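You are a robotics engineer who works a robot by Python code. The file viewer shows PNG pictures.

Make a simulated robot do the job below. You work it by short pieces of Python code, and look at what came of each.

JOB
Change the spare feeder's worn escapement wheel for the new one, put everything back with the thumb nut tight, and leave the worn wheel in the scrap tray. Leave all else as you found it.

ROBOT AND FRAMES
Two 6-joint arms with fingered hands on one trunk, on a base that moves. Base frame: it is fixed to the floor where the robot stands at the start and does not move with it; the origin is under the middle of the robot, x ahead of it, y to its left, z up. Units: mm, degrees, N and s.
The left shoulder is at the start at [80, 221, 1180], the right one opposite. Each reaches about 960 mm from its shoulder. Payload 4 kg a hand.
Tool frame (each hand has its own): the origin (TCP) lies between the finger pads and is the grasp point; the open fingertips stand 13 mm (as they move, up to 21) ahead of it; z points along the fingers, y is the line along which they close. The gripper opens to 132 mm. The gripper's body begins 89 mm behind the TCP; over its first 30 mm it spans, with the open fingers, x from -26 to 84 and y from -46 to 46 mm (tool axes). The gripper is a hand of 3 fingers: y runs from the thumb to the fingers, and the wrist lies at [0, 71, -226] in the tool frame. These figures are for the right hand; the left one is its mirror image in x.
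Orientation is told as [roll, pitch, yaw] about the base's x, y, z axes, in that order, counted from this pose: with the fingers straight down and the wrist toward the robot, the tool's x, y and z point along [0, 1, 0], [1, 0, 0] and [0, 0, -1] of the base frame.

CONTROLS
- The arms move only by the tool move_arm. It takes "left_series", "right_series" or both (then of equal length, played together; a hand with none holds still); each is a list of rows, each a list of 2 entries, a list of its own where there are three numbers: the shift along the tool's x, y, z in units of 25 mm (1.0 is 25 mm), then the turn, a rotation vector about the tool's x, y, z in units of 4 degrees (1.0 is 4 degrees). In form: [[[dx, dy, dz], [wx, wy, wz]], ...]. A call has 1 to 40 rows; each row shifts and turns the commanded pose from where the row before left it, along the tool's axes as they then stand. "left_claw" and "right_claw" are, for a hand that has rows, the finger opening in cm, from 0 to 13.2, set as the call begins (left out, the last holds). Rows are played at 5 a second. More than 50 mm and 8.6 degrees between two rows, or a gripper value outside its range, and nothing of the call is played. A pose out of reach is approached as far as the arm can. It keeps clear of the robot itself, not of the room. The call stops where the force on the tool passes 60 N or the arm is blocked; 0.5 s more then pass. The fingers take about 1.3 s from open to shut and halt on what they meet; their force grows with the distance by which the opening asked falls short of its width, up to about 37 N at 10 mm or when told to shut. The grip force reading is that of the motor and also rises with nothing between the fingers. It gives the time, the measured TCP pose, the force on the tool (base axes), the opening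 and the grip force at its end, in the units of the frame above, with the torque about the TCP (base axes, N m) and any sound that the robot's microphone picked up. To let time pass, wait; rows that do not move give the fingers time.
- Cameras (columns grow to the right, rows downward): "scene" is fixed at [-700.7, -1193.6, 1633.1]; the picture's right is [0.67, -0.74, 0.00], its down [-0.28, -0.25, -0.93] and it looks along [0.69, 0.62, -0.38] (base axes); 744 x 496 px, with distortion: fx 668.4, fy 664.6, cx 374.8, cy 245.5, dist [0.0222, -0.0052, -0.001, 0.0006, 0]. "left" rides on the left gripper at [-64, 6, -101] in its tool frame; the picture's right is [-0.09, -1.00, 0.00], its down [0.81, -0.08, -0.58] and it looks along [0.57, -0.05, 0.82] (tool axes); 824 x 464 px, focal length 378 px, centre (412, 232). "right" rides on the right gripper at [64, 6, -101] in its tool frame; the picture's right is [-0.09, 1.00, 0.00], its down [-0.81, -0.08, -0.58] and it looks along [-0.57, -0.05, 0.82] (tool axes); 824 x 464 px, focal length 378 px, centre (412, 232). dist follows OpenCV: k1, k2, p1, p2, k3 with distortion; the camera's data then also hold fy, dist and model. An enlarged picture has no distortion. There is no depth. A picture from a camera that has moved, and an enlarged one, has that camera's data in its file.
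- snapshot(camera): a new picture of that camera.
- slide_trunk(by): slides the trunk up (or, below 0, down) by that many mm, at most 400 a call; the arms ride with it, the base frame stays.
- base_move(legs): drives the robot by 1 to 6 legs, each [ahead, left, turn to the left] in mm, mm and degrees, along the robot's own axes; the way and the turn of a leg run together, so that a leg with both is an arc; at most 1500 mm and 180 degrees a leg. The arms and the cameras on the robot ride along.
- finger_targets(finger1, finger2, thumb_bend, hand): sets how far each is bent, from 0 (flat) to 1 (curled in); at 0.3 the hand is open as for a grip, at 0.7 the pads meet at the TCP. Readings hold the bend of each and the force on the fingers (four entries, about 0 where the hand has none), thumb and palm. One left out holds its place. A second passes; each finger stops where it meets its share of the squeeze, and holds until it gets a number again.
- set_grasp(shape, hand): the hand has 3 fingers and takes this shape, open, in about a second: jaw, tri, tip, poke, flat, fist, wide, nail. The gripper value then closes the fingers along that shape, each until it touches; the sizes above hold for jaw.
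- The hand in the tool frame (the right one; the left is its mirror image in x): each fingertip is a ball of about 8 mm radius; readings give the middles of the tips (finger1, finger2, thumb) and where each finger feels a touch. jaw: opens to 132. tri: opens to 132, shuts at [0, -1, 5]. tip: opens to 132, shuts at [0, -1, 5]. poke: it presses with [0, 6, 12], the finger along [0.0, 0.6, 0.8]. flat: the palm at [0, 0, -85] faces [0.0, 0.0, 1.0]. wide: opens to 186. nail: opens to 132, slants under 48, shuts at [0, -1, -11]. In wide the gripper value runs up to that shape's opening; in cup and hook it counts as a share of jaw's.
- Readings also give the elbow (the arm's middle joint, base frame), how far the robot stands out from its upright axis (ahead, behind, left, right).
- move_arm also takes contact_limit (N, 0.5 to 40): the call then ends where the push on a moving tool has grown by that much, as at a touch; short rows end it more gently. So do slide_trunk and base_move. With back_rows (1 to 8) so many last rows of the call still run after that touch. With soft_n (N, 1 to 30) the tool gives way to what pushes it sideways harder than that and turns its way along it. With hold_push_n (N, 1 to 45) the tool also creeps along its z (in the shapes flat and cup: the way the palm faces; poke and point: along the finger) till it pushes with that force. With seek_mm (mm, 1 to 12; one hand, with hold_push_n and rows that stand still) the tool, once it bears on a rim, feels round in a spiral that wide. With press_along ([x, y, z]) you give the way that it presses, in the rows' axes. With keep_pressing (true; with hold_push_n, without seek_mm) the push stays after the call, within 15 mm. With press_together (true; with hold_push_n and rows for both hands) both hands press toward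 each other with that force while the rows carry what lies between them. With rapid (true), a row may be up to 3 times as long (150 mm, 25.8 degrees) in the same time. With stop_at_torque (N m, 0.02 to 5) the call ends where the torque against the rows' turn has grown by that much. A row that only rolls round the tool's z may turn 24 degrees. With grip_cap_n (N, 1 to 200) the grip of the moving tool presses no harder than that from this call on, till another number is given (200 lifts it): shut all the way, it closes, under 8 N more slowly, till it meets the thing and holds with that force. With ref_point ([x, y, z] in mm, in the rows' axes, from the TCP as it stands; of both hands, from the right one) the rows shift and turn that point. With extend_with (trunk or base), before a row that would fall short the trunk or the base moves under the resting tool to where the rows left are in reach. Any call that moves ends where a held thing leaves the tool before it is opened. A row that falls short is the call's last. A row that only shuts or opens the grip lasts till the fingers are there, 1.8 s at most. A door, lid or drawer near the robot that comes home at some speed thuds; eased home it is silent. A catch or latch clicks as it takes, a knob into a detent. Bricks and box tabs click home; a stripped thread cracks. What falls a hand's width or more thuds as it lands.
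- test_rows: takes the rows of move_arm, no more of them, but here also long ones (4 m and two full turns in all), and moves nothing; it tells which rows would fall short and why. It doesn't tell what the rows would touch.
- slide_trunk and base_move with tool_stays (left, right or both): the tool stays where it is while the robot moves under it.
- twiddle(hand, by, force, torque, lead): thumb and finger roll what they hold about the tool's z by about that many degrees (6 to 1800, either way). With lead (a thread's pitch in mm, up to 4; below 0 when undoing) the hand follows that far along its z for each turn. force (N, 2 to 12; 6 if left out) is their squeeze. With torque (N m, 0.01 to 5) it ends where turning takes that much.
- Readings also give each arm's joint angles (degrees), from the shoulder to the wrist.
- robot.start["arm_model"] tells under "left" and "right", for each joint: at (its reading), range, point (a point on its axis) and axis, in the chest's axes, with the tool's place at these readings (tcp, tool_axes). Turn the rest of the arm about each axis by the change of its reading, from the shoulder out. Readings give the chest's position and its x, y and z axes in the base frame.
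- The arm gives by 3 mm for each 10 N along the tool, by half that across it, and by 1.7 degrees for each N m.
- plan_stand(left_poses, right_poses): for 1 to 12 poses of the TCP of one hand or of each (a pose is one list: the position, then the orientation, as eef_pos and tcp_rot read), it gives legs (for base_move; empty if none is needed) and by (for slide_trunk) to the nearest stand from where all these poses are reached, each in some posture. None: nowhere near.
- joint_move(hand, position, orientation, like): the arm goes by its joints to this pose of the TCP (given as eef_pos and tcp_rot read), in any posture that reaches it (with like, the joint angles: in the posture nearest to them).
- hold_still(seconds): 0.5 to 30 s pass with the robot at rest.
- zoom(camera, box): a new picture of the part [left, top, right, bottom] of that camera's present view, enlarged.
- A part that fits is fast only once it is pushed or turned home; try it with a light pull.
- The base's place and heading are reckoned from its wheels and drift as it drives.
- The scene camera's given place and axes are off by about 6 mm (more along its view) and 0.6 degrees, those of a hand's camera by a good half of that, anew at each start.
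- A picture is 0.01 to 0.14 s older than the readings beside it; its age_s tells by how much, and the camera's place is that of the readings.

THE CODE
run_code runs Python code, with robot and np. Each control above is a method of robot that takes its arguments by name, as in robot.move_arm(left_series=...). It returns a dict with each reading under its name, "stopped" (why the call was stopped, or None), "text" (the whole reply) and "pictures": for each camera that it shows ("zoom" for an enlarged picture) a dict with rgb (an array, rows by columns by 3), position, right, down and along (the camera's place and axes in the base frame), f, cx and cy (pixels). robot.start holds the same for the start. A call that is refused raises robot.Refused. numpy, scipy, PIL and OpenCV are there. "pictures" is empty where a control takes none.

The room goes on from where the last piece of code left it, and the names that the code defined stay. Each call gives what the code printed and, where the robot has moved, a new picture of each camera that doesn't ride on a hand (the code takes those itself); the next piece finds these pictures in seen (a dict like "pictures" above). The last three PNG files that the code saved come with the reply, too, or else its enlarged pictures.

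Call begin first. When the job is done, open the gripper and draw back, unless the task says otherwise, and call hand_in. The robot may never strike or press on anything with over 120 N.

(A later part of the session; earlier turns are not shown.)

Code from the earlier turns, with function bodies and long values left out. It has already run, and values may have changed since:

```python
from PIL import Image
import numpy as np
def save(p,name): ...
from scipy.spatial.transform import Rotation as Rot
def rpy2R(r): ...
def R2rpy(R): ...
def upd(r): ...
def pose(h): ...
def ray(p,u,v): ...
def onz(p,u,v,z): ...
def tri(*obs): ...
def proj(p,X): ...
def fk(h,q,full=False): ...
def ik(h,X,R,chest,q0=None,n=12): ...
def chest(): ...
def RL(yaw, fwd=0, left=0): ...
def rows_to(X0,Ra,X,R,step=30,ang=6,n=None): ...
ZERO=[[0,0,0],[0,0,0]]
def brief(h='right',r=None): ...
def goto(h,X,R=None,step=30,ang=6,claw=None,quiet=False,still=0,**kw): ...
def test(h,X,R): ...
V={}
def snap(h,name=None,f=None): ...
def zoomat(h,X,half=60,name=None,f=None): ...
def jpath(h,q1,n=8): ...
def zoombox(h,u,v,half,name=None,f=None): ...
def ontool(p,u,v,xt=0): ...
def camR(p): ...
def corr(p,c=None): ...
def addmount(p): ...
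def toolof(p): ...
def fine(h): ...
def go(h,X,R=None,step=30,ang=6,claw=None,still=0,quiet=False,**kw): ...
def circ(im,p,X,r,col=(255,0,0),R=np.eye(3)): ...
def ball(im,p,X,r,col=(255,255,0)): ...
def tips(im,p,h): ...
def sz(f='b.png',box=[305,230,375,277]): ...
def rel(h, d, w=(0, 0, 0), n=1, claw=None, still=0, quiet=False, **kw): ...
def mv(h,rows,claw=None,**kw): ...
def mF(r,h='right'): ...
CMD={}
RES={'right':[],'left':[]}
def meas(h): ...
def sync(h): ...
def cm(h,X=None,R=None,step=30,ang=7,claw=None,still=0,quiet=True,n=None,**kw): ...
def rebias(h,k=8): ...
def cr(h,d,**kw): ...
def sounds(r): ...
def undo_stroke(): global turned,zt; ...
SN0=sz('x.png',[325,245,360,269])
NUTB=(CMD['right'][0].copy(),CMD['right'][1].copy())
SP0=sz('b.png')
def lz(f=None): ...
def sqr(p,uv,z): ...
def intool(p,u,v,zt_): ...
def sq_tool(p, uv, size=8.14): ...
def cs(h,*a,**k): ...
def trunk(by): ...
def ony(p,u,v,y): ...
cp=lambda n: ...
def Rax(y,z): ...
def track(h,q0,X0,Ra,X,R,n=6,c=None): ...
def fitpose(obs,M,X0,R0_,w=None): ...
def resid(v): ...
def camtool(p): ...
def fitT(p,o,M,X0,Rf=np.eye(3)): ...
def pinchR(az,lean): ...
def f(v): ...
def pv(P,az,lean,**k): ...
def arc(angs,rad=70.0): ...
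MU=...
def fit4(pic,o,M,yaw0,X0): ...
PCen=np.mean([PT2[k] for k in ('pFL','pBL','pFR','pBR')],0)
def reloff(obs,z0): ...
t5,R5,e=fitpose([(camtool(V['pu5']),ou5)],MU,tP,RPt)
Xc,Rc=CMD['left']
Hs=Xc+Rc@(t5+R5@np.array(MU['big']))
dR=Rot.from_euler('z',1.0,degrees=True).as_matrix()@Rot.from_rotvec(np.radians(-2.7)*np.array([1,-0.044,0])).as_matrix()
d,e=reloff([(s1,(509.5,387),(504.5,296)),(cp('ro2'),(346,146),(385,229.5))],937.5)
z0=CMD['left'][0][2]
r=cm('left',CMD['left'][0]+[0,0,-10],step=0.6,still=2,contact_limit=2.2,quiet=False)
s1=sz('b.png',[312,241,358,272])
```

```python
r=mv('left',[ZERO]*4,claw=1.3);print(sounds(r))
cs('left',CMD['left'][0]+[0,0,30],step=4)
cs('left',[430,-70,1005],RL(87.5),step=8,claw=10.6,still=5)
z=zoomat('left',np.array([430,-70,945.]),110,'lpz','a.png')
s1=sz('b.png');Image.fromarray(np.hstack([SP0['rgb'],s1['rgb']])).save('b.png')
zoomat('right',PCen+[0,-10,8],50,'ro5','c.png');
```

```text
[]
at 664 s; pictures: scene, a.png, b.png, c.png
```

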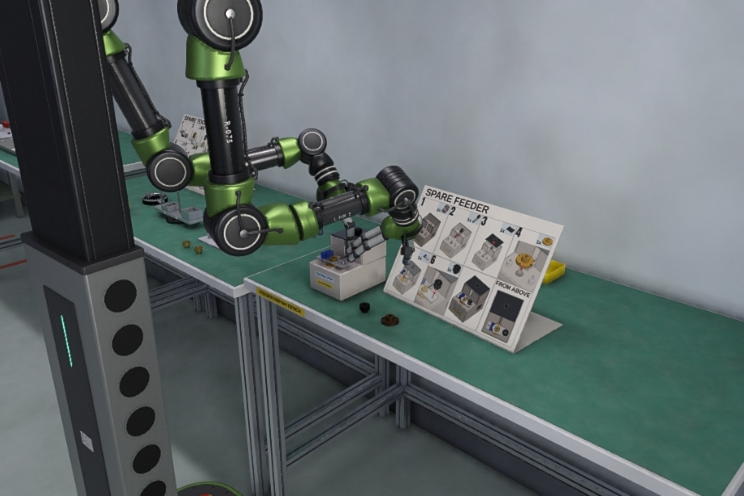

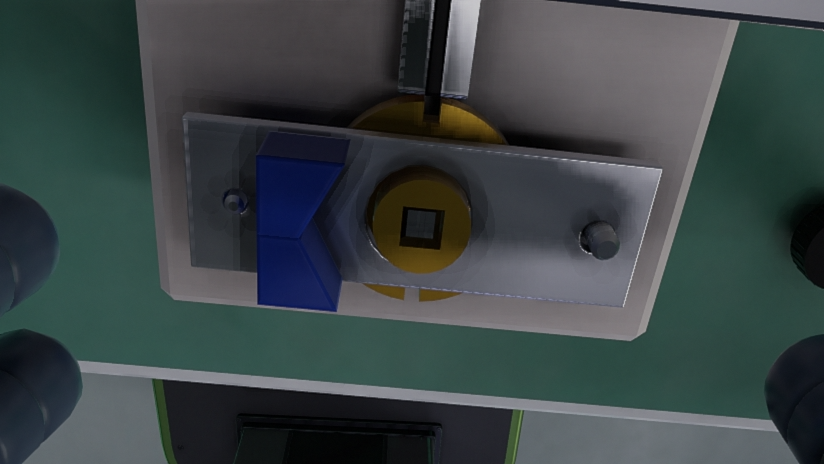

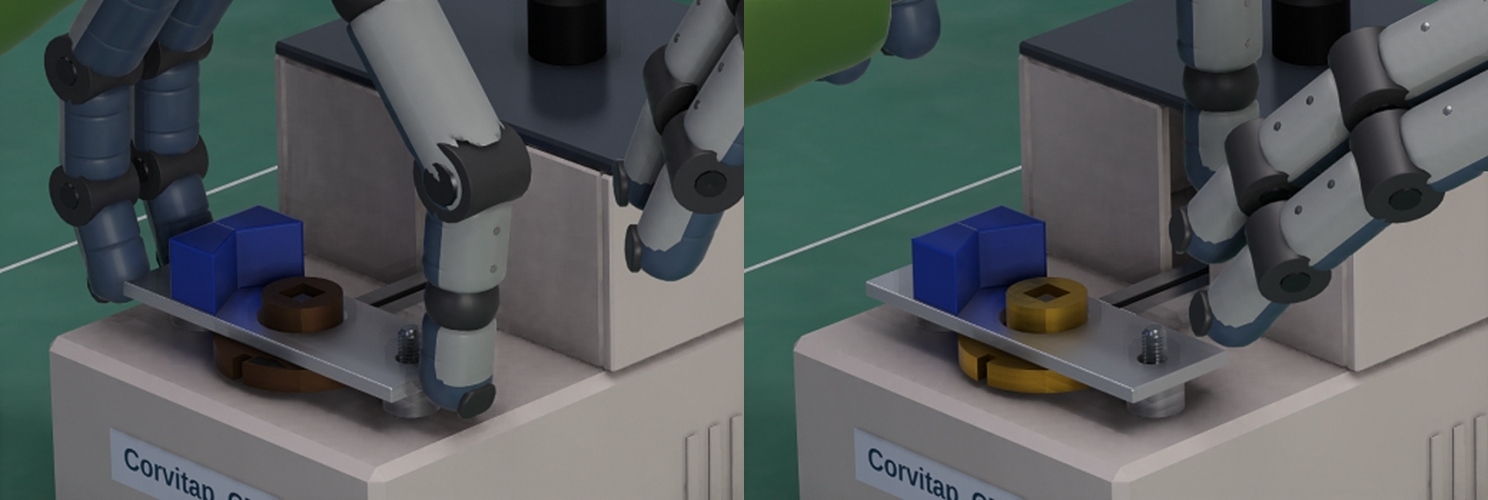

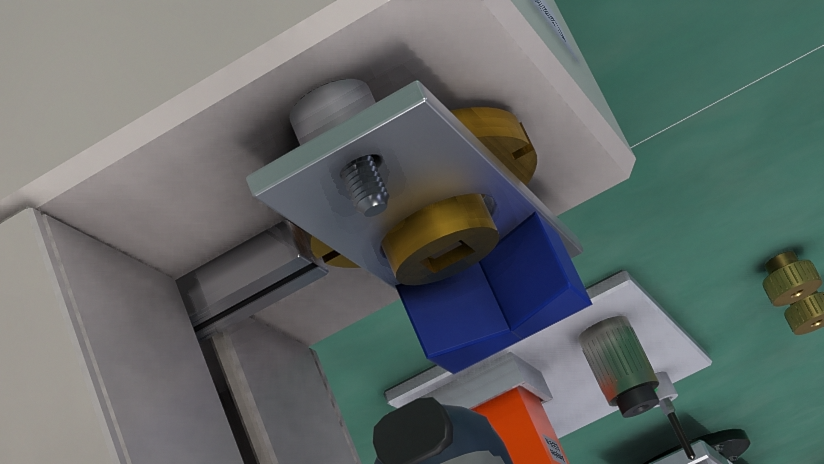

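```python
cs('left',[430,20,1060],RL(110),step=15,claw=13.2)
cs('left',[430,125,1010],RL(160,0,-35),step=15,ang=7)
cs('right',[400,-230,1000],RL(152),step=15)
upd(robot.set_grasp(shape='tip',hand='right'))
cs('right',NUTB[0]+[0,0,60],NUTB[1],step=15,claw=3.4,still=4)
cs('right',NUTB[0]+[0,0,22],NUTB[1],step=8,still=2,contact_limit=3,quiet=False)
zoombox('right',412,190,80,'nq1','a.png');save(V['nutb'],'b.png');print(np.array(RES['right'][-4:]))
```

```text
t 676.3 right pos [399.6, -207.2, 893.3] rot [-0.1, 0.3, 151.5] F [0.6, 0.3, -0.4] T [0.02, -0.01, 0.05] open 33.0 grip 0.0 q [-9.0, -8.7, 0.0, 92.2, -29.3, -53.1, -131.3] stopped None
    ["right joints allow a turn about the tool's z of: [110.0, -20.0]"]
    res [-0.24 -0.71 -0.06 -0.09 -0.09 -0.37] meanF [0.05, -0.22, -0.39] ff [0.0, 0.0, 0.1, 0.0, 0.0, 0.0]
[[-0.41 -1.58  0.6  -0.06 -0.45 -0.13]
 [ 0.01 -1.25  0.24 -0.08 -0.32 -0.48]
 [-0.28 -2.28 -0.33 -0.07 -0.21 -0.39]
 [-0.24 -0.71 -0.06 -0.09 -0.09 -0.37]]
at 676 s; pictures: scene, a.png, b.png
```

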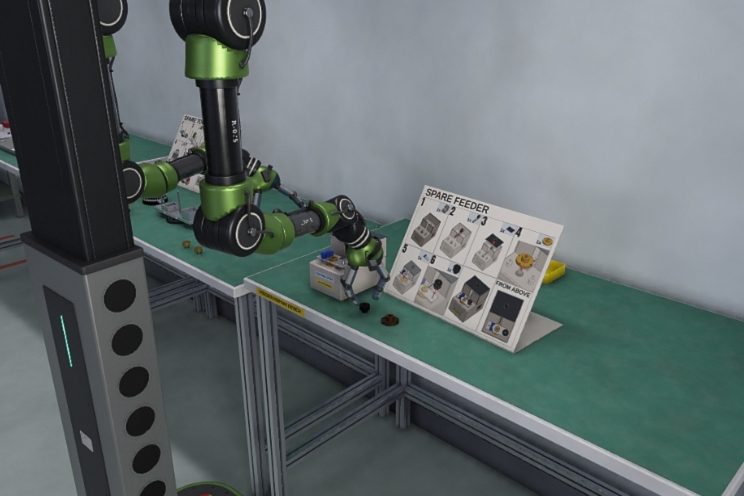

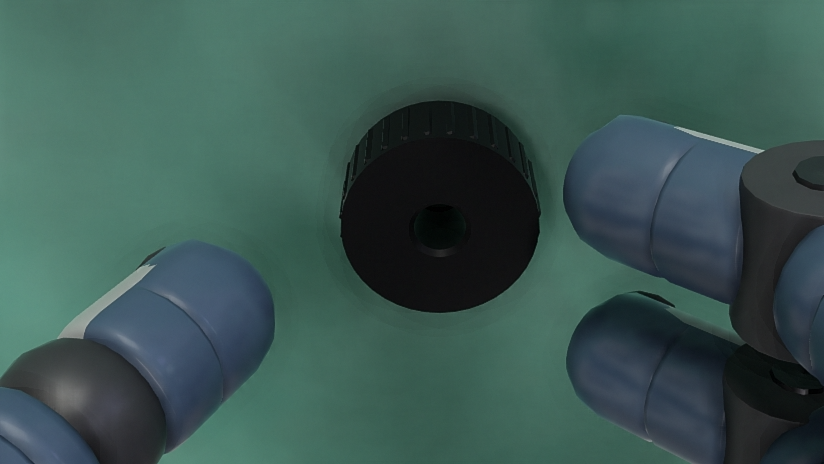

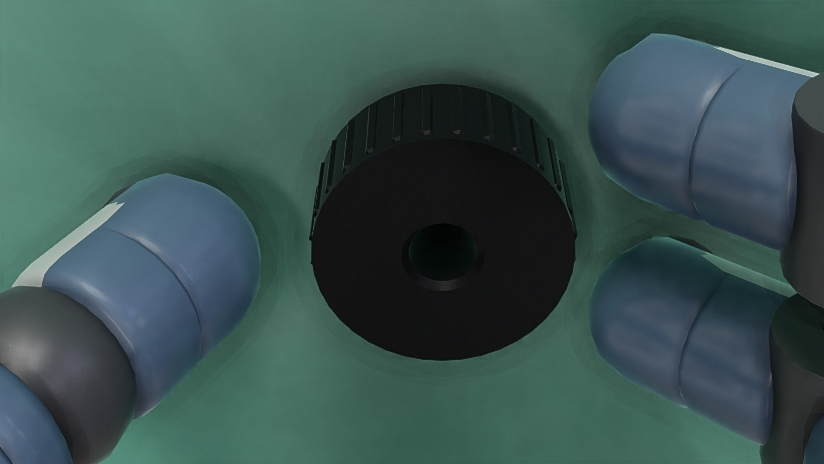

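```python
a_=intool(V['nutb'],443,256,2.5);b_=intool(V['nq1'],440,230,24.5);print(a_,b_)
d=b_-np.array([a_[0],0.8,0]);d[2]=0
X=CMD['right'][0]+CMD['right'][1]@d
cs('right',[X[0],X[1],NUTB[0][2]-1.5],step=2.5,still=2,claw=2.9,contact_limit=2.5,quiet=False)
zoombox('right',412,210,70,'nq2','a.png')
r=mv('right',[ZERO]*8,claw=0,grip_cap_n=9);print(r.get('right_touch'),r['right_fingertips'],r['right_finger forces'],mF(r))
cs('right',CMD['right'][0]+[0,0,15],step=4,still=2)
zoombox('right',412,210,70,'nq3','b.png');sz('c.png',[340,280,390,320]);
```

```text
[-0.33  1.28  2.5 ] [-1.88  1.69 24.5 ]
t 679.1 right pos [400.4, -206.4, 868.7] rot [-0.1, 0.3, 151.5] F [0.2, 0.0, 0.1] T [-0.02, 0.0, 0.0] open 30.3 grip 0.0 q [-9.3, -7.6, 0.0, 87.0, -31.1, -49.7, -128.2] stopped None
    ["right joints allow a turn about the tool's z of: [320.0, -20.0]"]
    res [ 0.82 -1.1  -0.65 -0.11 -0.13 -0.41] meanF [0.07, -0.11, -0.43] ff [0.1, 0.0, 0.1, 0.1, 0.0, 0.1]
[[8.8, 12.3, 5.2], [-7.9, 12.1, 5.2], [0.8, -11.1, 4.1]] [[12.1, 17.8, 5.2], [-11.6, 16.0, 5.0], [-0.6, -17.0, 4.6]] [4.9, 2.8, 0.0, 0.0, 7.6, 0.1] [-0.01  0.08  0.33]
at 683 s; pictures: scene, a.png, b.png, c.png
```

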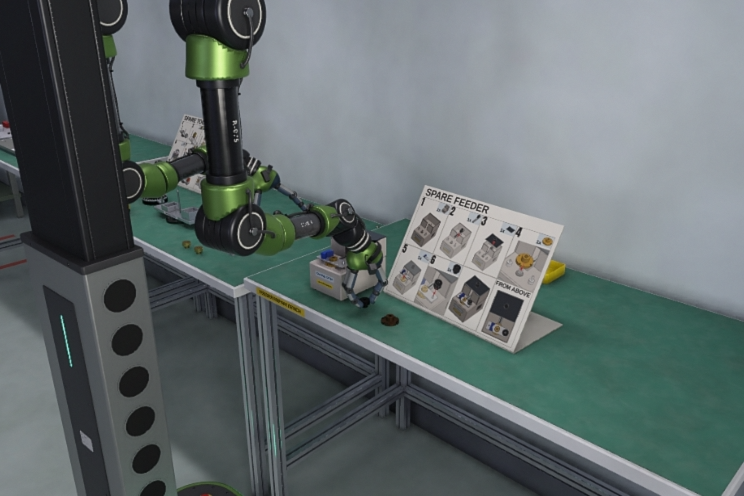

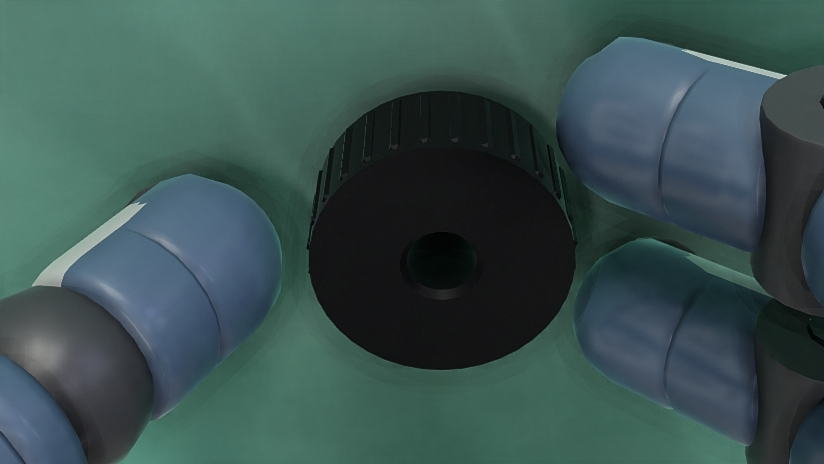

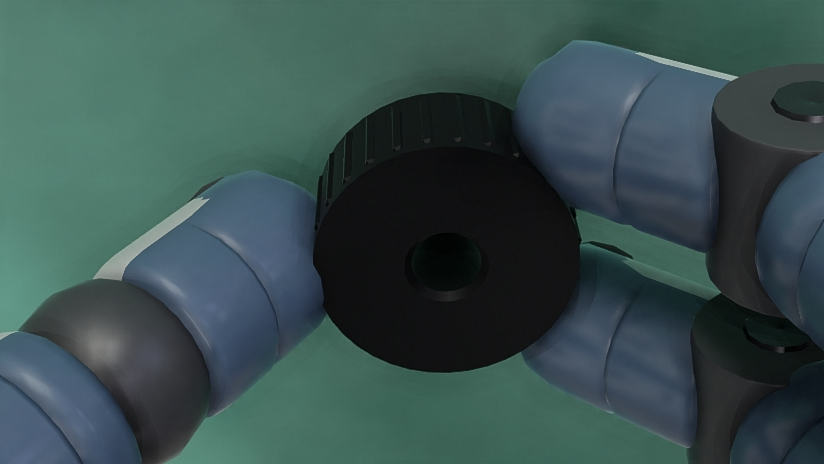

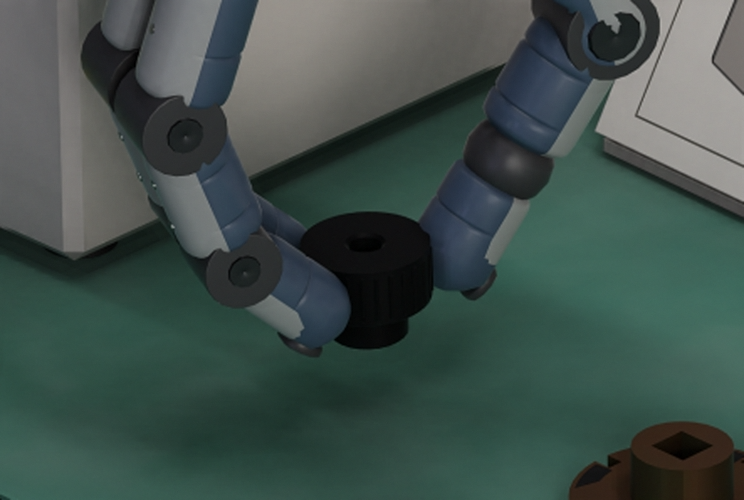

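```python
print(rebias('right',5))
cs('right',[400,-205,1010],RL(152),step=15)
cs('right',[429.3,-108.8,1005],RL(152),step=15)
cs('right',[429.3,-108.8,975.5],RL(152),step=4,still=2,contact_limit=2.5,quiet=False)
s1=sz('a.png',[325,245,360,269]);zoomat('left',np.array([428.5,-107.5,955.]),40,'no1','b.png');save(SN0,'c.png')
```

```text
[ 0.2  -1.41 -0.34 -0.09 -0.18 -0.42]
t 689.7 right pos [428.4, -108.4, 976.7] rot [0.0, -0.2, 151.9] F [0.0, -0.1, -0.5] T [0.0, -0.02, -0.01] open 18.4 grip 9.4 q [-23.4, -1.3, 0.0, 98.6, -31.6, -72.6, -125.9] stopped None
    ["right joints allow a turn about the tool's z of: [70.0, -30.0]"]
    res [-0.44  0.32  0.65  0.04  0.25 -0.09] meanF [0.35, -0.06, -0.26] ff [4.5, 3.3, 0.0, 0.1, 7.5, 0.0]
at 690 s; pictures: scene, a.png, b.png, c.png
```

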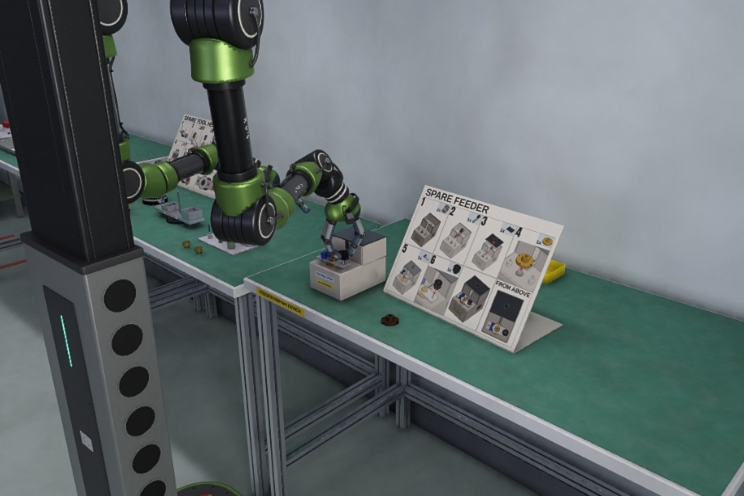

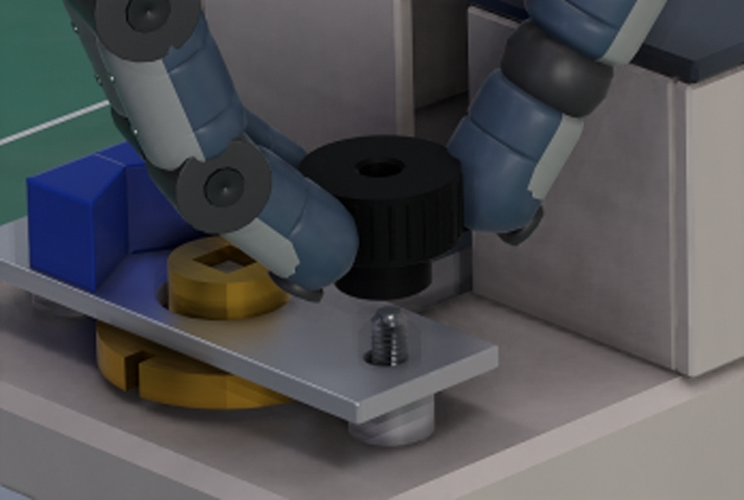

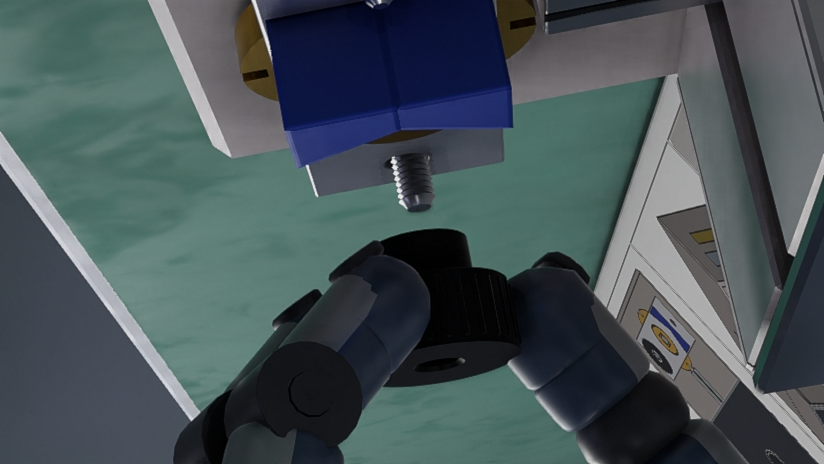

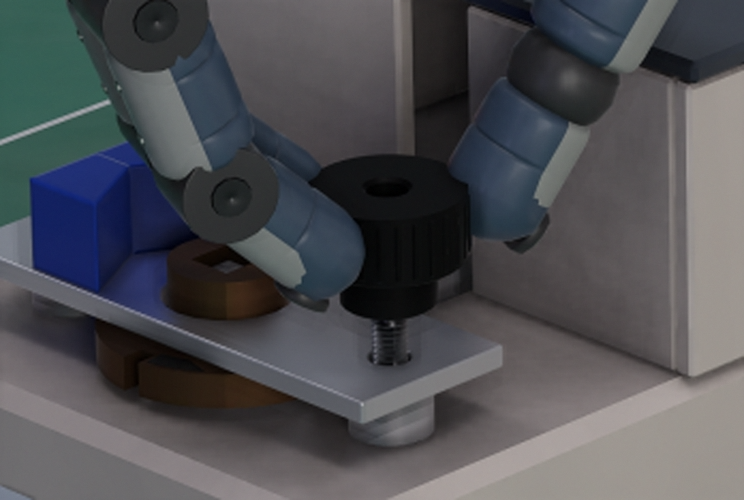

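```python
d,e=reloff([(s1,(389,312),(380,167)),(cp('no1'),(417,207),(440,364))],949.4);print(d,e)
cs('right',CMD['right'][0]-[d[0],d[1],2],n=2,still=1)
s1=sz('a.png',[325,245,360,269])
z0=CMD['right'][0][2]
r=cm('right',CMD['right'][0]+[0,0,-9],step=0.6,still=2,contact_limit=2.2,quiet=False);print(z0,CMD['right'][0])
s2=sz('b.png',[325,245,360,269]);zoomat('left',np.array([428.5,-107.5,955.]),40,'no2','c.png');
```

```text
[-1.35 -0.04 25.91] [0.12, 0.12]
t 693.4 right pos [430.4, -108.5, 967.4] rot [0.0, -0.3, 151.9] F [-1.3, 1.0, -0.4] T [0.03, 0.05, 0.01] open 18.3 grip 9.1 q [-23.3, -1.0, 0.0, 96.9, -31.8, -71.3, -125.2] stopped stopped in row 13 (right hand): the force on the tool changed by as much as was asked; the commanded pose now lies on the row's line, as far along as the tool got
    ["right joints allow a turn about the tool's z of: [70.0, -30.0]", "stopped in row 13 (right hand): the force on the tool changed by as much as was asked; the commanded pose now lies on the row's line, as far along as the tool got"]
973.5 [ 430.13 -108.1   966.69]
at 693 s; pictures: scene, a.png, b.png, c.png
```

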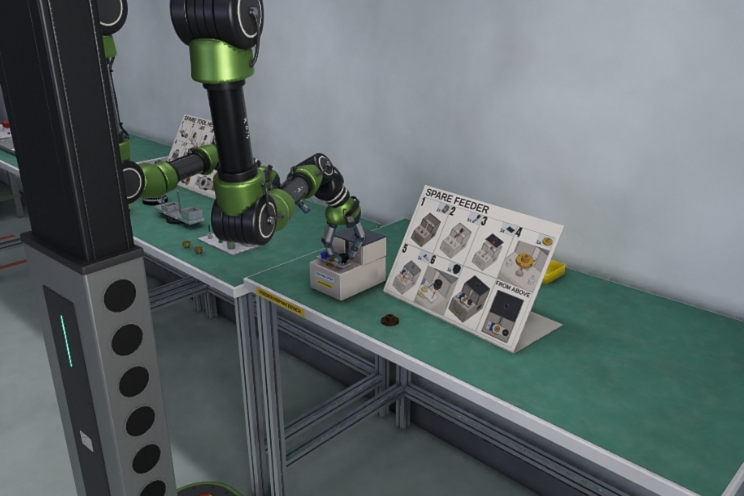

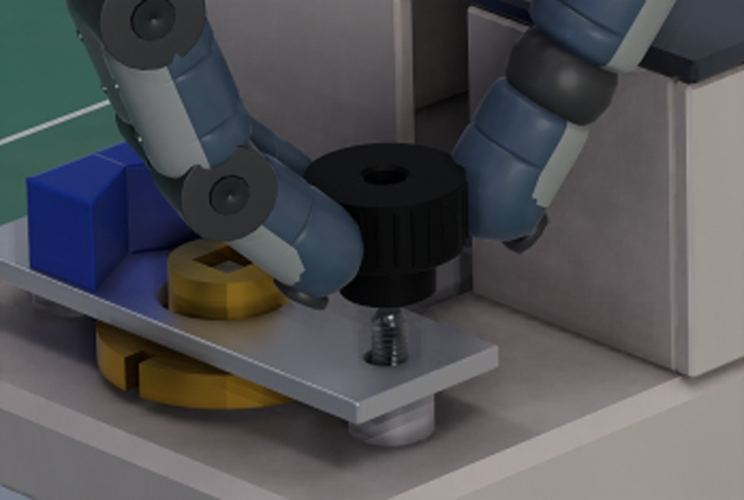

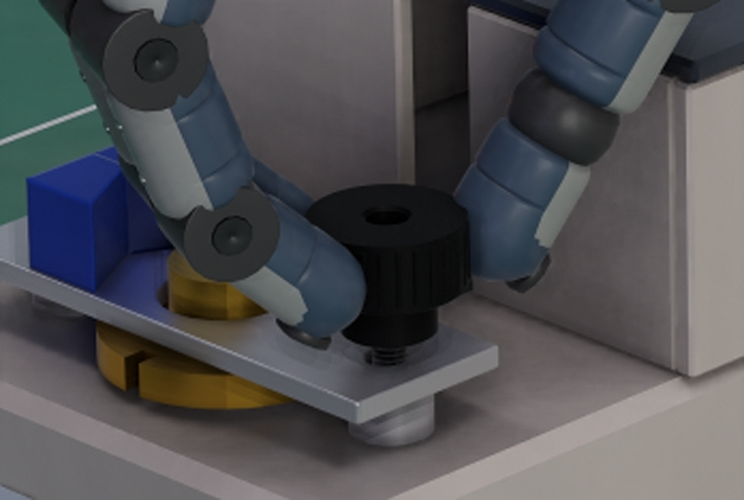

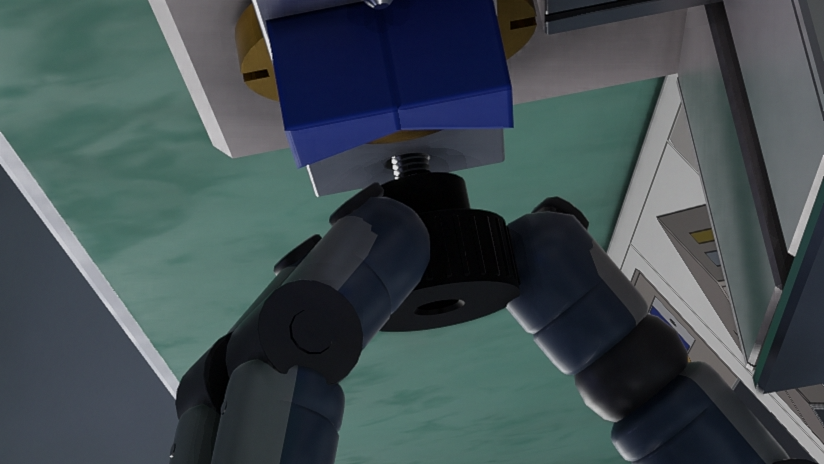

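```python
Xc,Rc=CMD['right'];NA3=Xc+Rc@[-0.3,1.6,0];print(NA3)
def nutpose(yaw,z,off=(-0.3,1.6)):
    R=RL(yaw);X=np.r_[NA3[:2],z]-R@[off[0],off[1],0];return X,R
def turn(y0,y1,z0,z1,n=8,off=(-0.3,1.6),still=3,**kw):
    rows=[];X0,Ra_=CMD['right']
    for a_ in np.linspace(0,1,n+1)[1:]:
        X,R=nutpose(y0+(y1-y0)*a_,z0+(z1-z0)*a_,off);rows+=rows_to(X0,Ra_,X,R,n=1);X0,Ra_=X,R
    r=mv('right',rows+[ZERO]*still,**kw)
    if r['stopped']: sync('right')
    else: CMD['right']=(X0,Ra_)
    return r
zn=Xc[2]
r=cm('right',Xc+[0,0,-1.3],still=3);print(mF(r))
r=turn(152,92,zn-1.3,zn-1.5,n=10);print(mF(r),r['right_torque'],r['right_finger forces'],sounds(r),r['right_joint angles'])
for i in range(3):
    r=cr('right',[0,0,1.3],still=3);print(mF(r))
    if mF(r)[2]<-1.3: break
cm('right',nutpose(92,zn-0.2)[0])
s2=sz('a.png',[325,245,360,269]);zoomat('left',np.array([428.5,-107.5,955.]),40,'no3','b.png');
```

```text
[ 428.86 -107.08  966.69]
[-0.97  1.22  0.54]
[ 1.07 -0.41  1.93] [-0.02, -0.01, 0.04] [5.0, 3.6, 0.1, 0.1, 8.9, 0.0] [] [-24.9, 9.2, 0.0, 84.5, -38.6, -106.9, -74.7]
[ 1.14 -1.21  0.3 ]
[ 1.77 -1.19 -2.93]
at 700 s; pictures: scene, a.png, b.png
```

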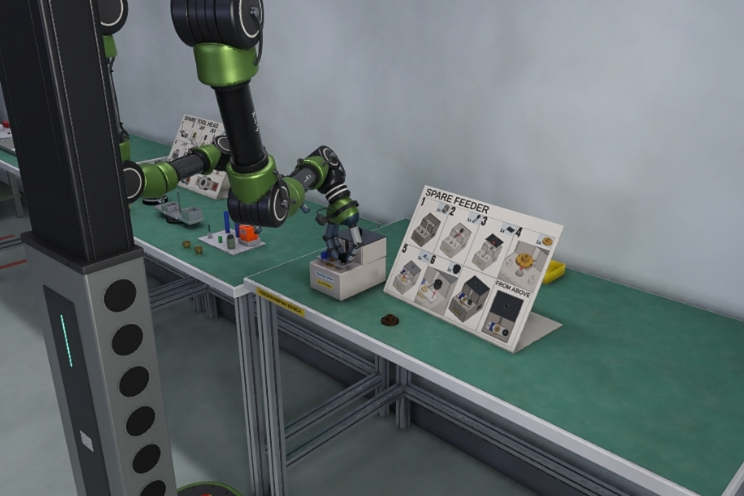

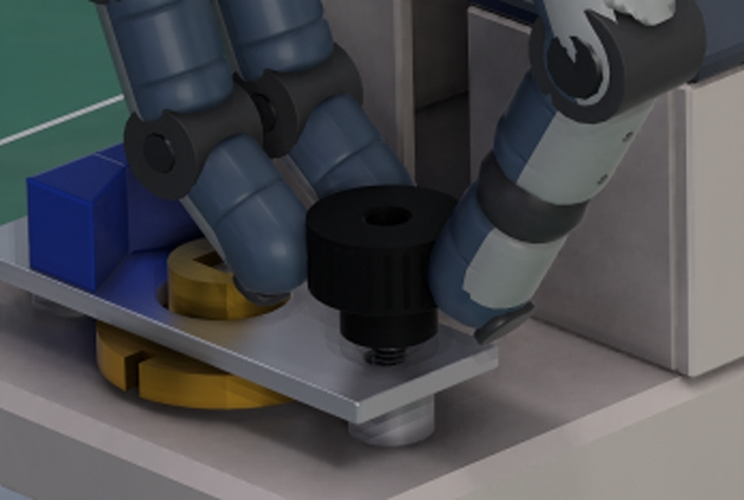

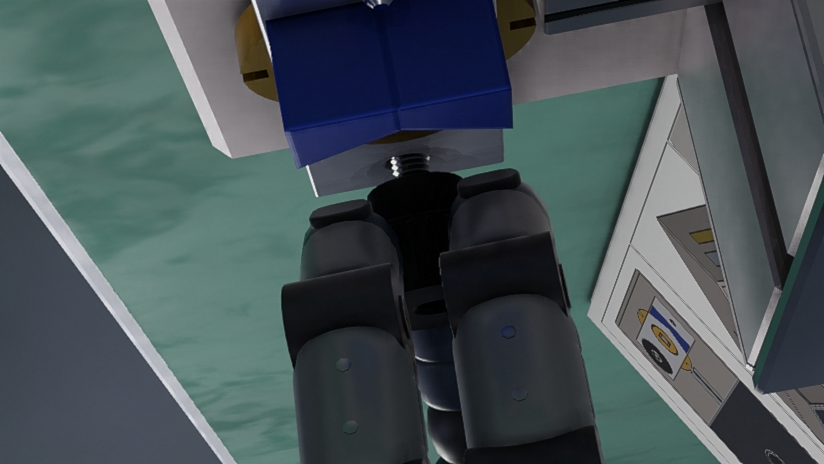

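```python
done=60;OFF=(-0.2,1.2)
def znow(): return max(964.3,zn+0.5-done/360)
def do_stroke(cap=8,tq=0.12,n=8):
    global done
    mv('right',[ZERO],claw=2.8)
    X,R=nutpose(152,znow(),OFF);cs('right',X,R,ang=8.4)
    r=mv('right',[ZERO]*3,claw=0,grip_cap_n=cap);f0=mF(r)
    z0=znow();done+=60
    r=turn(152,92,z0,znow(),n=n,off=OFF,still=2,stop_at_torque=tq)
    print(done,'close',f0,'turn',mF(r),'T',r['right_torque'],'ff',r['right_finger forces'][:5],'yaw',r['right_tcp_rot'][2],sounds(r))
    return r
for i in range(12):
    r=do_stroke()
    if r['stopped']: break
print(np.mean(RES['right'][-8:],0) if RES['right'] else None)
s2=sz('a.png',[325,245,360,269]);
```

```text
120 close [-0.03  0.12 -0.12] turn [-0.64 -2.31 -0.26] T [-0.01, 0.01, 0.05] ff [3.9, 3.2, 0.1, 0.1, 8.1] yaw 92.0 []
180 close [0.08 0.   0.24] turn [-0.87 -1.31  0.03] T [0.02, 0.03, 0.02] ff [3.6, 3.1, 0.0, 0.0, 7.6] yaw 92.4 []
240 close [0.06 0.11 0.15] turn [-3.22  0.9   0.04] T [0.03, 0.0, 0.05] ff [4.5, 4.1, 0.1, 0.0, 7.0] yaw 92.1 []
300 close [-0.56  0.75  0.02] turn [-2.47  1.23  0.23] T [0.0, 0.02, 0.04] ff [4.6, 4.1, 0.0, 0.0, 6.3] yaw 92.0 []
360 close [-0.39  0.28  0.11] turn [-4.05  0.82  0.13] T [0.03, 0.03, 0.03] ff [5.0, 2.8, 0.1, 0.0, 6.1] yaw 92.3 []
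420 close [-0.39  0.05  0.2 ] turn [-3.95  2.8  -0.15] T [0.03, 0.02, 0.02] ff [6.1, 5.3, 0.0, 0.1, 7.2] yaw 92.2 []
480 close [-0.06 -0.2   0.17] turn [-5.95  1.86 -0.07] T [0.04, 0.03, 0.08] ff [6.6, 4.0, 0.1, 0.0, 6.4] yaw 92.1 []
540 close [0.05 0.14 0.2 ] turn [-4.03  2.93  0.33] T [0.05, 0.01, 0.0] ff [5.6, 4.1, 0.0, 0.0, 5.2] yaw 92.4 []
600 close [-0.55  0.22  0.34] turn [-5.88  4.79  0.34] T [0.02, 0.02, 0.12] ff [5.9, 4.9, 0.0, 0.0, 4.2] yaw 92.3 []
660 close [-0.41 -0.05  0.12] turn [-5.83  4.43 -0.04] T [0.05, 0.01, 0.05] ff [6.7, 4.6, 0.0, 0.1, 5.6] yaw 92.2 []
720 close [-0.09  0.16  0.42] turn [-6.87  3.18  0.07] T [0.04, 0.05, 0.08] ff [6.5, 5.9, 0.0, 0.1, 6.1] yaw 92.2 []
780 close [ 0.48 -0.79  0.03] turn [-6.11  2.32  0.02] T [0.08, 0.02, 0.05] ff [6.2, 4.7, 0.0, 0.1, 5.8] yaw 92.2 []
[-1.3  -4.21  1.75 -0.27 -0.37  0.22]
at 791 s; pictures: scene, a.png
```

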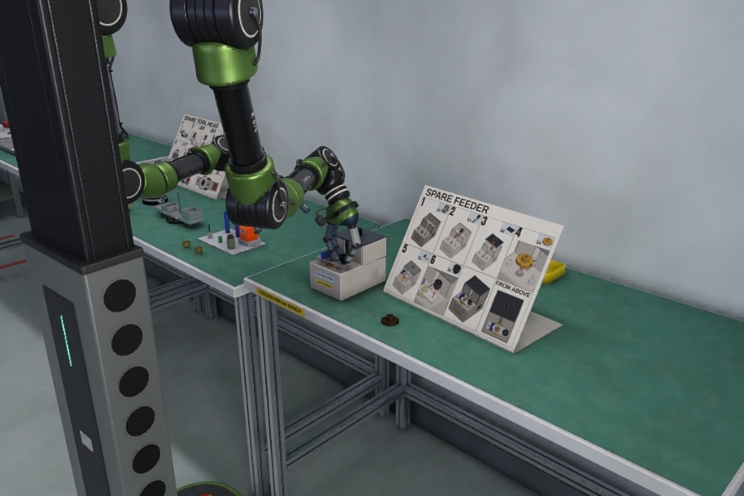

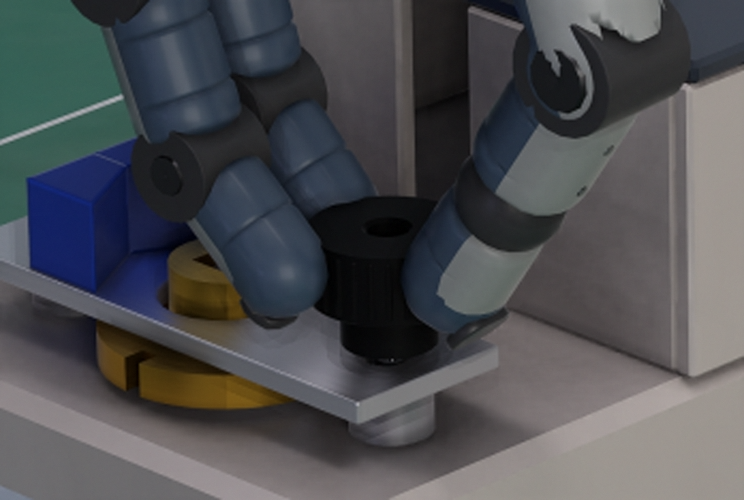

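```python
def do_stroke(cap=8,tq=0.12,n=8,span=60):
    global done
    mv('right',[ZERO],claw=2.9)
    X,R=nutpose(122,znow(),OFF);cs('right',X,R,ang=8.4);b=RES['right'][-1].copy()
    X,R=CMD['right'];g=0.7;CMD['right']=(X+g*b[:3],Rot.from_rotvec(np.radians(g*b[3:])).as_matrix()@R)
    X,R=nutpose(152,znow(),OFF);cs('right',X,R,ang=8.4);res=RES['right'][-1][:3]
    r=mv('right',[ZERO]*3,claw=0,grip_cap_n=cap);f0=mF(r)
    z0=znow();done+=span
    r=turn(152,152-span,z0,znow(),n=n,off=OFF,still=2,stop_at_torque=tq)
    print(done,'res',res,'turn',mF(r),'T',r['right_torque'],'ff',r['right_finger forces'][:5],'yaw',r['right_tcp_rot'][2],sounds(r))
    return r
mv('right',[ZERO]*2,claw=3.0);sync('right')
for i in range(12):
    r=do_stroke()
    if r['stopped']: break
s2=sz('a.png',[325,245,360,269]);
```

```text
840 res [0.68 0.1  0.78] turn [-0.75 -3.53 -0.1 ] T [-0.03, 0.0, 0.03] ff [4.6, 2.0, 0.0, 0.0, 8.6] yaw 92.0 []
900 res [ 0.47  0.27 -0.31] turn [ 0.25 -1.61  0.08] T [0.01, -0.02, 0.02] ff [4.2, 3.7, 0.0, 0.0, 9.6] yaw 92.1 []
960 res [-0.22 -0.08 -0.25] turn [-1.   -1.62  0.1 ] T [0.03, 0.02, 0.04] ff [4.6, 3.0, 0.0, 0.0, 8.7] yaw 92.1 []
1020 res [ 0.97 -0.56  0.11] turn [-1.78 -1.28  0.02] T [0.03, 0.02, 0.03] ff [5.2, 2.2, 0.1, 0.0, 7.6] yaw 92.0 []
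1080 res [ 0.23 -0.17  0.92] turn [-0.02 -2.42  0.15] T [0.0, 0.06, 0.01] ff [3.9, 3.1, 0.0, 0.0, 8.2] yaw 91.9 []
1140 res [-0.21 -0.46  0.7 ] turn [ 0.73 -2.62  0.03] T [0.02, 0.04, 0.03] ff [4.9, 2.2, 0.1, 0.1, 8.7] yaw 91.9 []
1200 res [ 0.27 -0.4   0.14] turn [-0.06 -1.62  0.45] T [-0.03, -0.02, 0.03] ff [3.7, 3.1, 0.0, 0.1, 7.8] yaw 92.0 []
1260 res [-0.99  0.25  0.42] turn [ 0.96 -1.89 -0.1 ] T [-0.05, -0.02, 0.07] ff [4.6, 3.2, 0.1, 0.1, 8.9] yaw 91.9 []
1320 res [ 0.22 -0.04  1.43] turn [ 0.27 -3.79 -0.5 ] T [0.0, -0.02, 0.03] ff [4.4, 2.6, 0.0, 0.1, 10.6] yaw 91.8 []
1380 res [-0.1  -0.52  1.09] turn [ 0.44 -1.89  0.46] T [-0.02, 0.01, 0.05] ff [4.4, 2.5, 0.0, 0.1, 7.7] yaw 92.1 []
1440 res [-0.93 -0.08 -0.28] turn [ 0.71 -1.93  0.1 ] T [0.0, 0.0, 0.02] ff [3.8, 3.0, 0.0, 0.0, 8.0] yaw 92.3 []
1500 res [-0.26 -0.26  0.31] turn [ 0.34 -2.17  0.37] T [0.02, -0.04, 0.01] ff [4.3, 3.0, 0.1, 0.0, 8.1] yaw 92.0 []
at 885 s; pictures: scene, a.png
```

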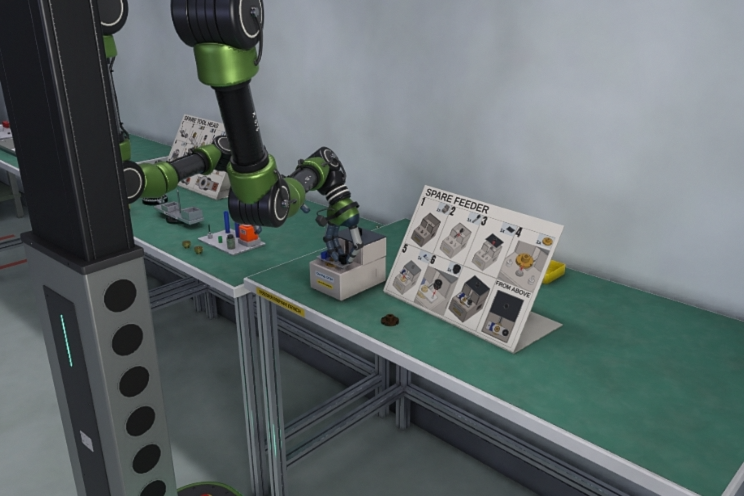

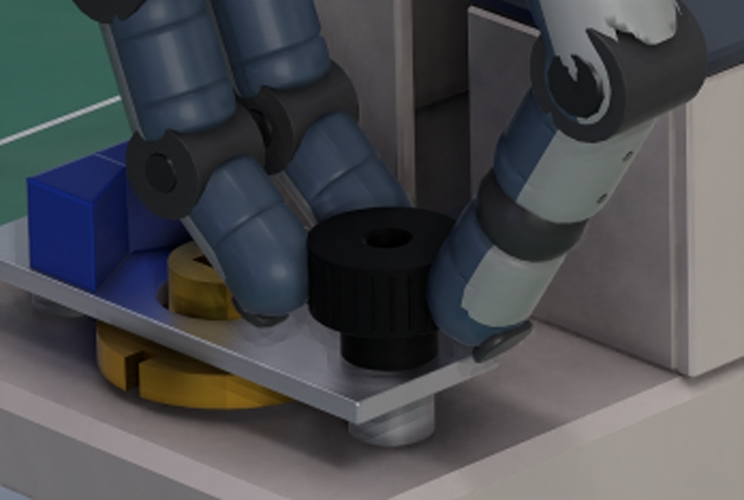

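```python
for i in range(10):
    r=do_stroke(cap=12,tq=0.12,n=12)
    if r['stopped'] or r['right_torque'][2]>0.13: break
s2=sz('a.png',[325,245,360,269]);zoombox('right',412,210,70,'nt1','b.png');
```

```text
1560 res [-0.14 -0.3   0.81] turn [-2.18 -3.   -0.2 ] T [0.02, 0.01, 0.08] ff [6.9, 3.7, 0.0, 0.0, 12.6] yaw 92.0 []
1620 res [ 0.04 -1.46  0.04] turn [-1.5  -3.    0.09] T [-0.04, -0.01, 0.01] ff [6.4, 4.2, 0.0, 0.0, 13.1] yaw 91.9 []
1680 res [-0.2  -0.38  0.55] turn [ 1.98 -3.36 -0.07] T [0.0, -0.03, 0.04] ff [6.1, 4.9, 0.0, 0.1, 13.2] yaw 91.9 []
1740 res [-0.15  0.79 -1.29] turn [ 2.21 -2.35  0.21] T [0.02, -0.01, 0.02] ff [5.6, 5.0, 0.0, 0.0, 13.0] yaw 92.0 []
1800 res [-0.2  -0.42 -0.8 ] turn [-1.56 -3.71  0.3 ] T [-0.01, 0.05, 0.05] ff [7.3, 4.6, 0.0, 0.0, 13.2] yaw 92.1 []
1860 res [ 0.43 -0.45 -0.01] turn [-0.81 -2.92 -0.04] T [0.03, 0.01, 0.11] ff [8.1, 4.2, 0.0, 0.1, 14.0] yaw 92.3 []
1920 res [ 0.23 -0.21  0.48] turn [ 3.1 -1.5 -0.8] T [-0.01, -0.01, 0.12] ff [6.8, 4.3, 0.0, 0.0, 12.0] yaw 137.0 ['stopped in row 4 (right hand): the torque grew by the amount asked; the commanded pose is now the measured one']
at 948 s; pictures: scene, a.png, b.png
```

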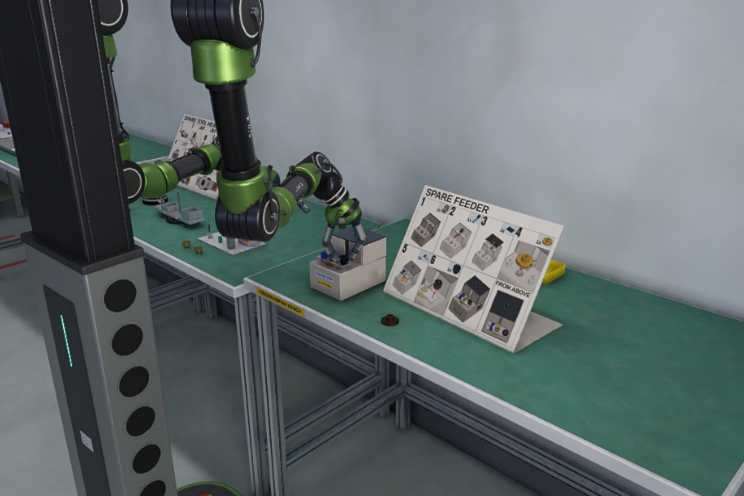

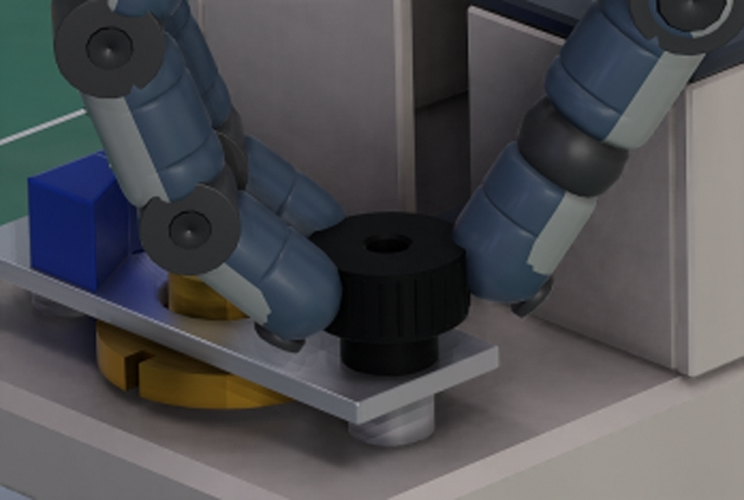

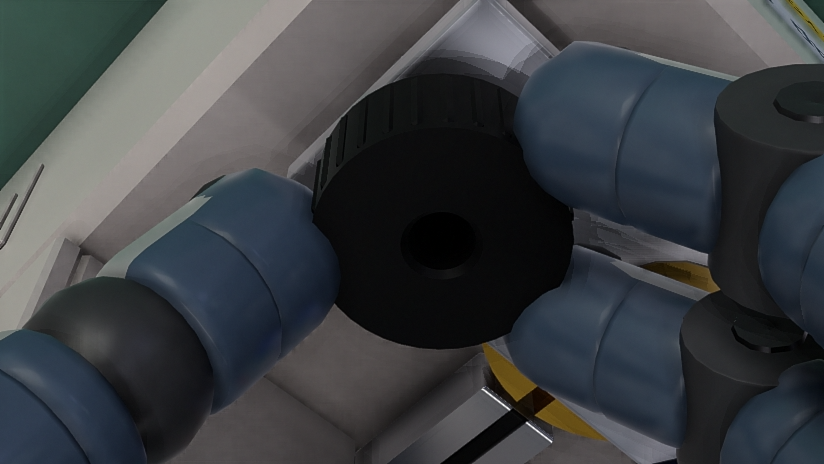

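```python
def meanT(n=5):
    return np.mean([upd(robot.hold_still(seconds=0.5))['right_torque'] for i in range(n)],0)
mv('right',[ZERO]*2,claw=2.9);sync('right')
X,R=nutpose(150,963.6,(-0.2,0.8));r=cs('right',X,R,still=3,contact_limit=3);print(mF(r),RES['right'][-1])
T0=meanT();print('zero',T0)
r=mv('right',[ZERO]*6,claw=0,grip_cap_n=24);print(r['right_finger forces'],mF(r),r.get('right_touch'))
yaw=150;ims=[zoombox('right',412,200,45)['rgb']]
for i in range(9):
    r=turn(yaw,yaw-4,963.6,963.6,n=2,off=(-0.2,0.8),still=2);yaw-=4
    T=meanT(3)-T0;print(yaw,r['right_tcp_rot'][2],'T',T,'F',mF(r),r['right_finger forces'][:5],sounds(r))
    ims.append(zoombox('right',412,200,45)['rgb'])
    if T[2]>0.3 or r['stopped']: break
Image.fromarray(np.vstack([ims[0][:260],ims[-1][:260]])).save('a.png');s2=sz('b.png',[325,245,360,269]);
```

```text
[0.01 0.48 0.47] [0.42 0.13 0.99 0.06 0.12 0.17]
zero [ 0.01 -0.01 -0.01]
[11.8, 10.0, 0.0, 0.0, 23.7, 0.0] [ 1.99 -0.24  0.09] [[8.2, 12.9, 4.9], [-7.3, 10.4, 5.5], [0.9, -9.6, 4.1]]
146 146.5 T [0.01 0.04 0.14] F [ 2.   -1.6  -0.19] [14.1, 8.9, 0.0, 0.0, 24.1] []
142 142.2 T [0.   0.02 0.18] F [ 1.69 -2.06 -0.27] [15.1, 8.7, 0.1, 0.1, 24.9] []
138 138.4 T [-0.03  0.05  0.18] F [ 2.08 -1.95 -0.1 ] [15.1, 8.8, 0.0, 0.0, 24.8] []
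134 134.5 T [-0.01  0.02  0.17] F [ 1.31 -0.86  0.3 ] [15.6, 9.0, 0.0, 0.0, 24.6] []
130 130.6 T [-0.04 -0.02  0.19] F [ 1.88 -1.99  0.18] [15.9, 8.6, 0.0, 0.0, 24.9] []
126 126.4 T [-0.05 -0.    0.18] F [ 1.73 -2.31  0.43] [16.0, 9.1, 0.1, 0.1, 25.4] []
122 122.5 T [-0.04  0.    0.19] F [ 0.8  -2.08  0.21] [16.1, 9.6, 0.1, 0.0, 25.0] []
118 118.4 T [-0.06 -0.    0.22] F [ 0.87 -3.59  0.57] [17.1, 9.4, 0.0, 0.1, 25.1] []
114 114.5 T [-0.07  0.01  0.22] F [-0.32 -3.76  0.07] [17.0, 9.7, 0.1, 0.0, 24.9] []
at 977 s; pictures: scene, a.png, b.png
```

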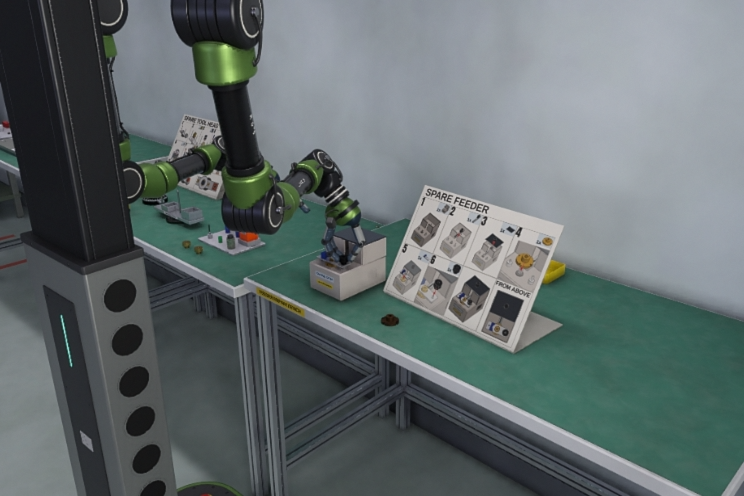

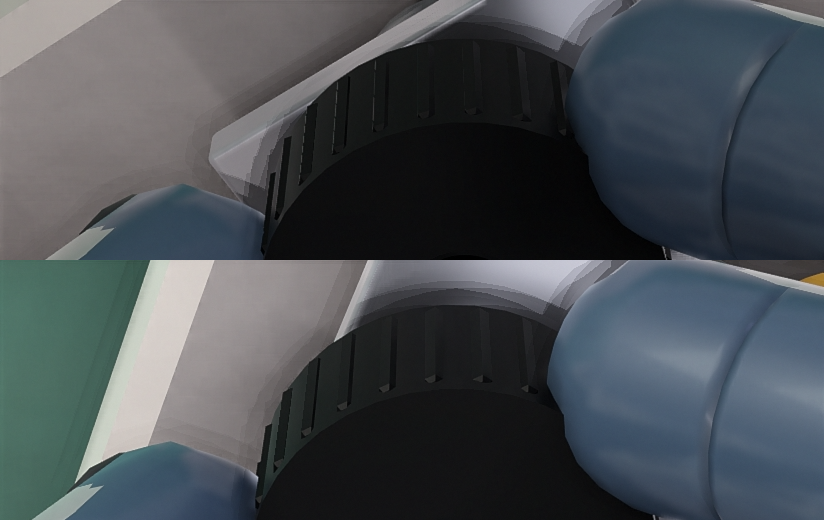

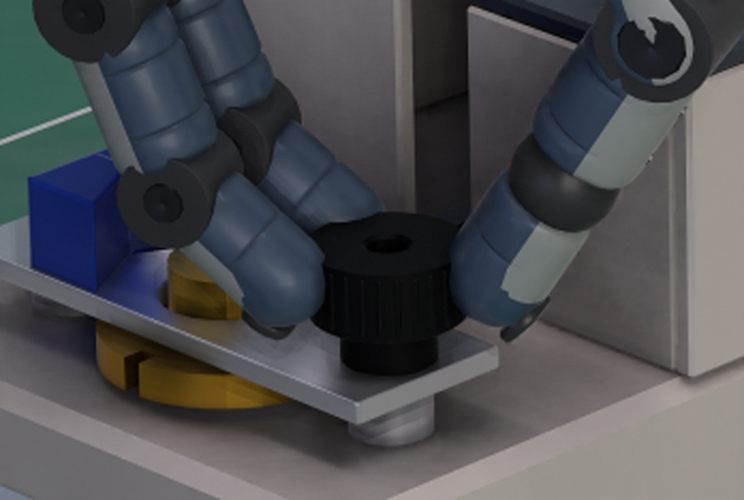

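```python
st=np.vstack([np.clip(im[60:140,250:620].astype(float)*3,0,255).astype(np.uint8) for im in ims])
Image.fromarray(st).resize((740,int(st.shape[0]*1.2))).save('a.png')
```

```text
at 977 s; pictures: a.png
```

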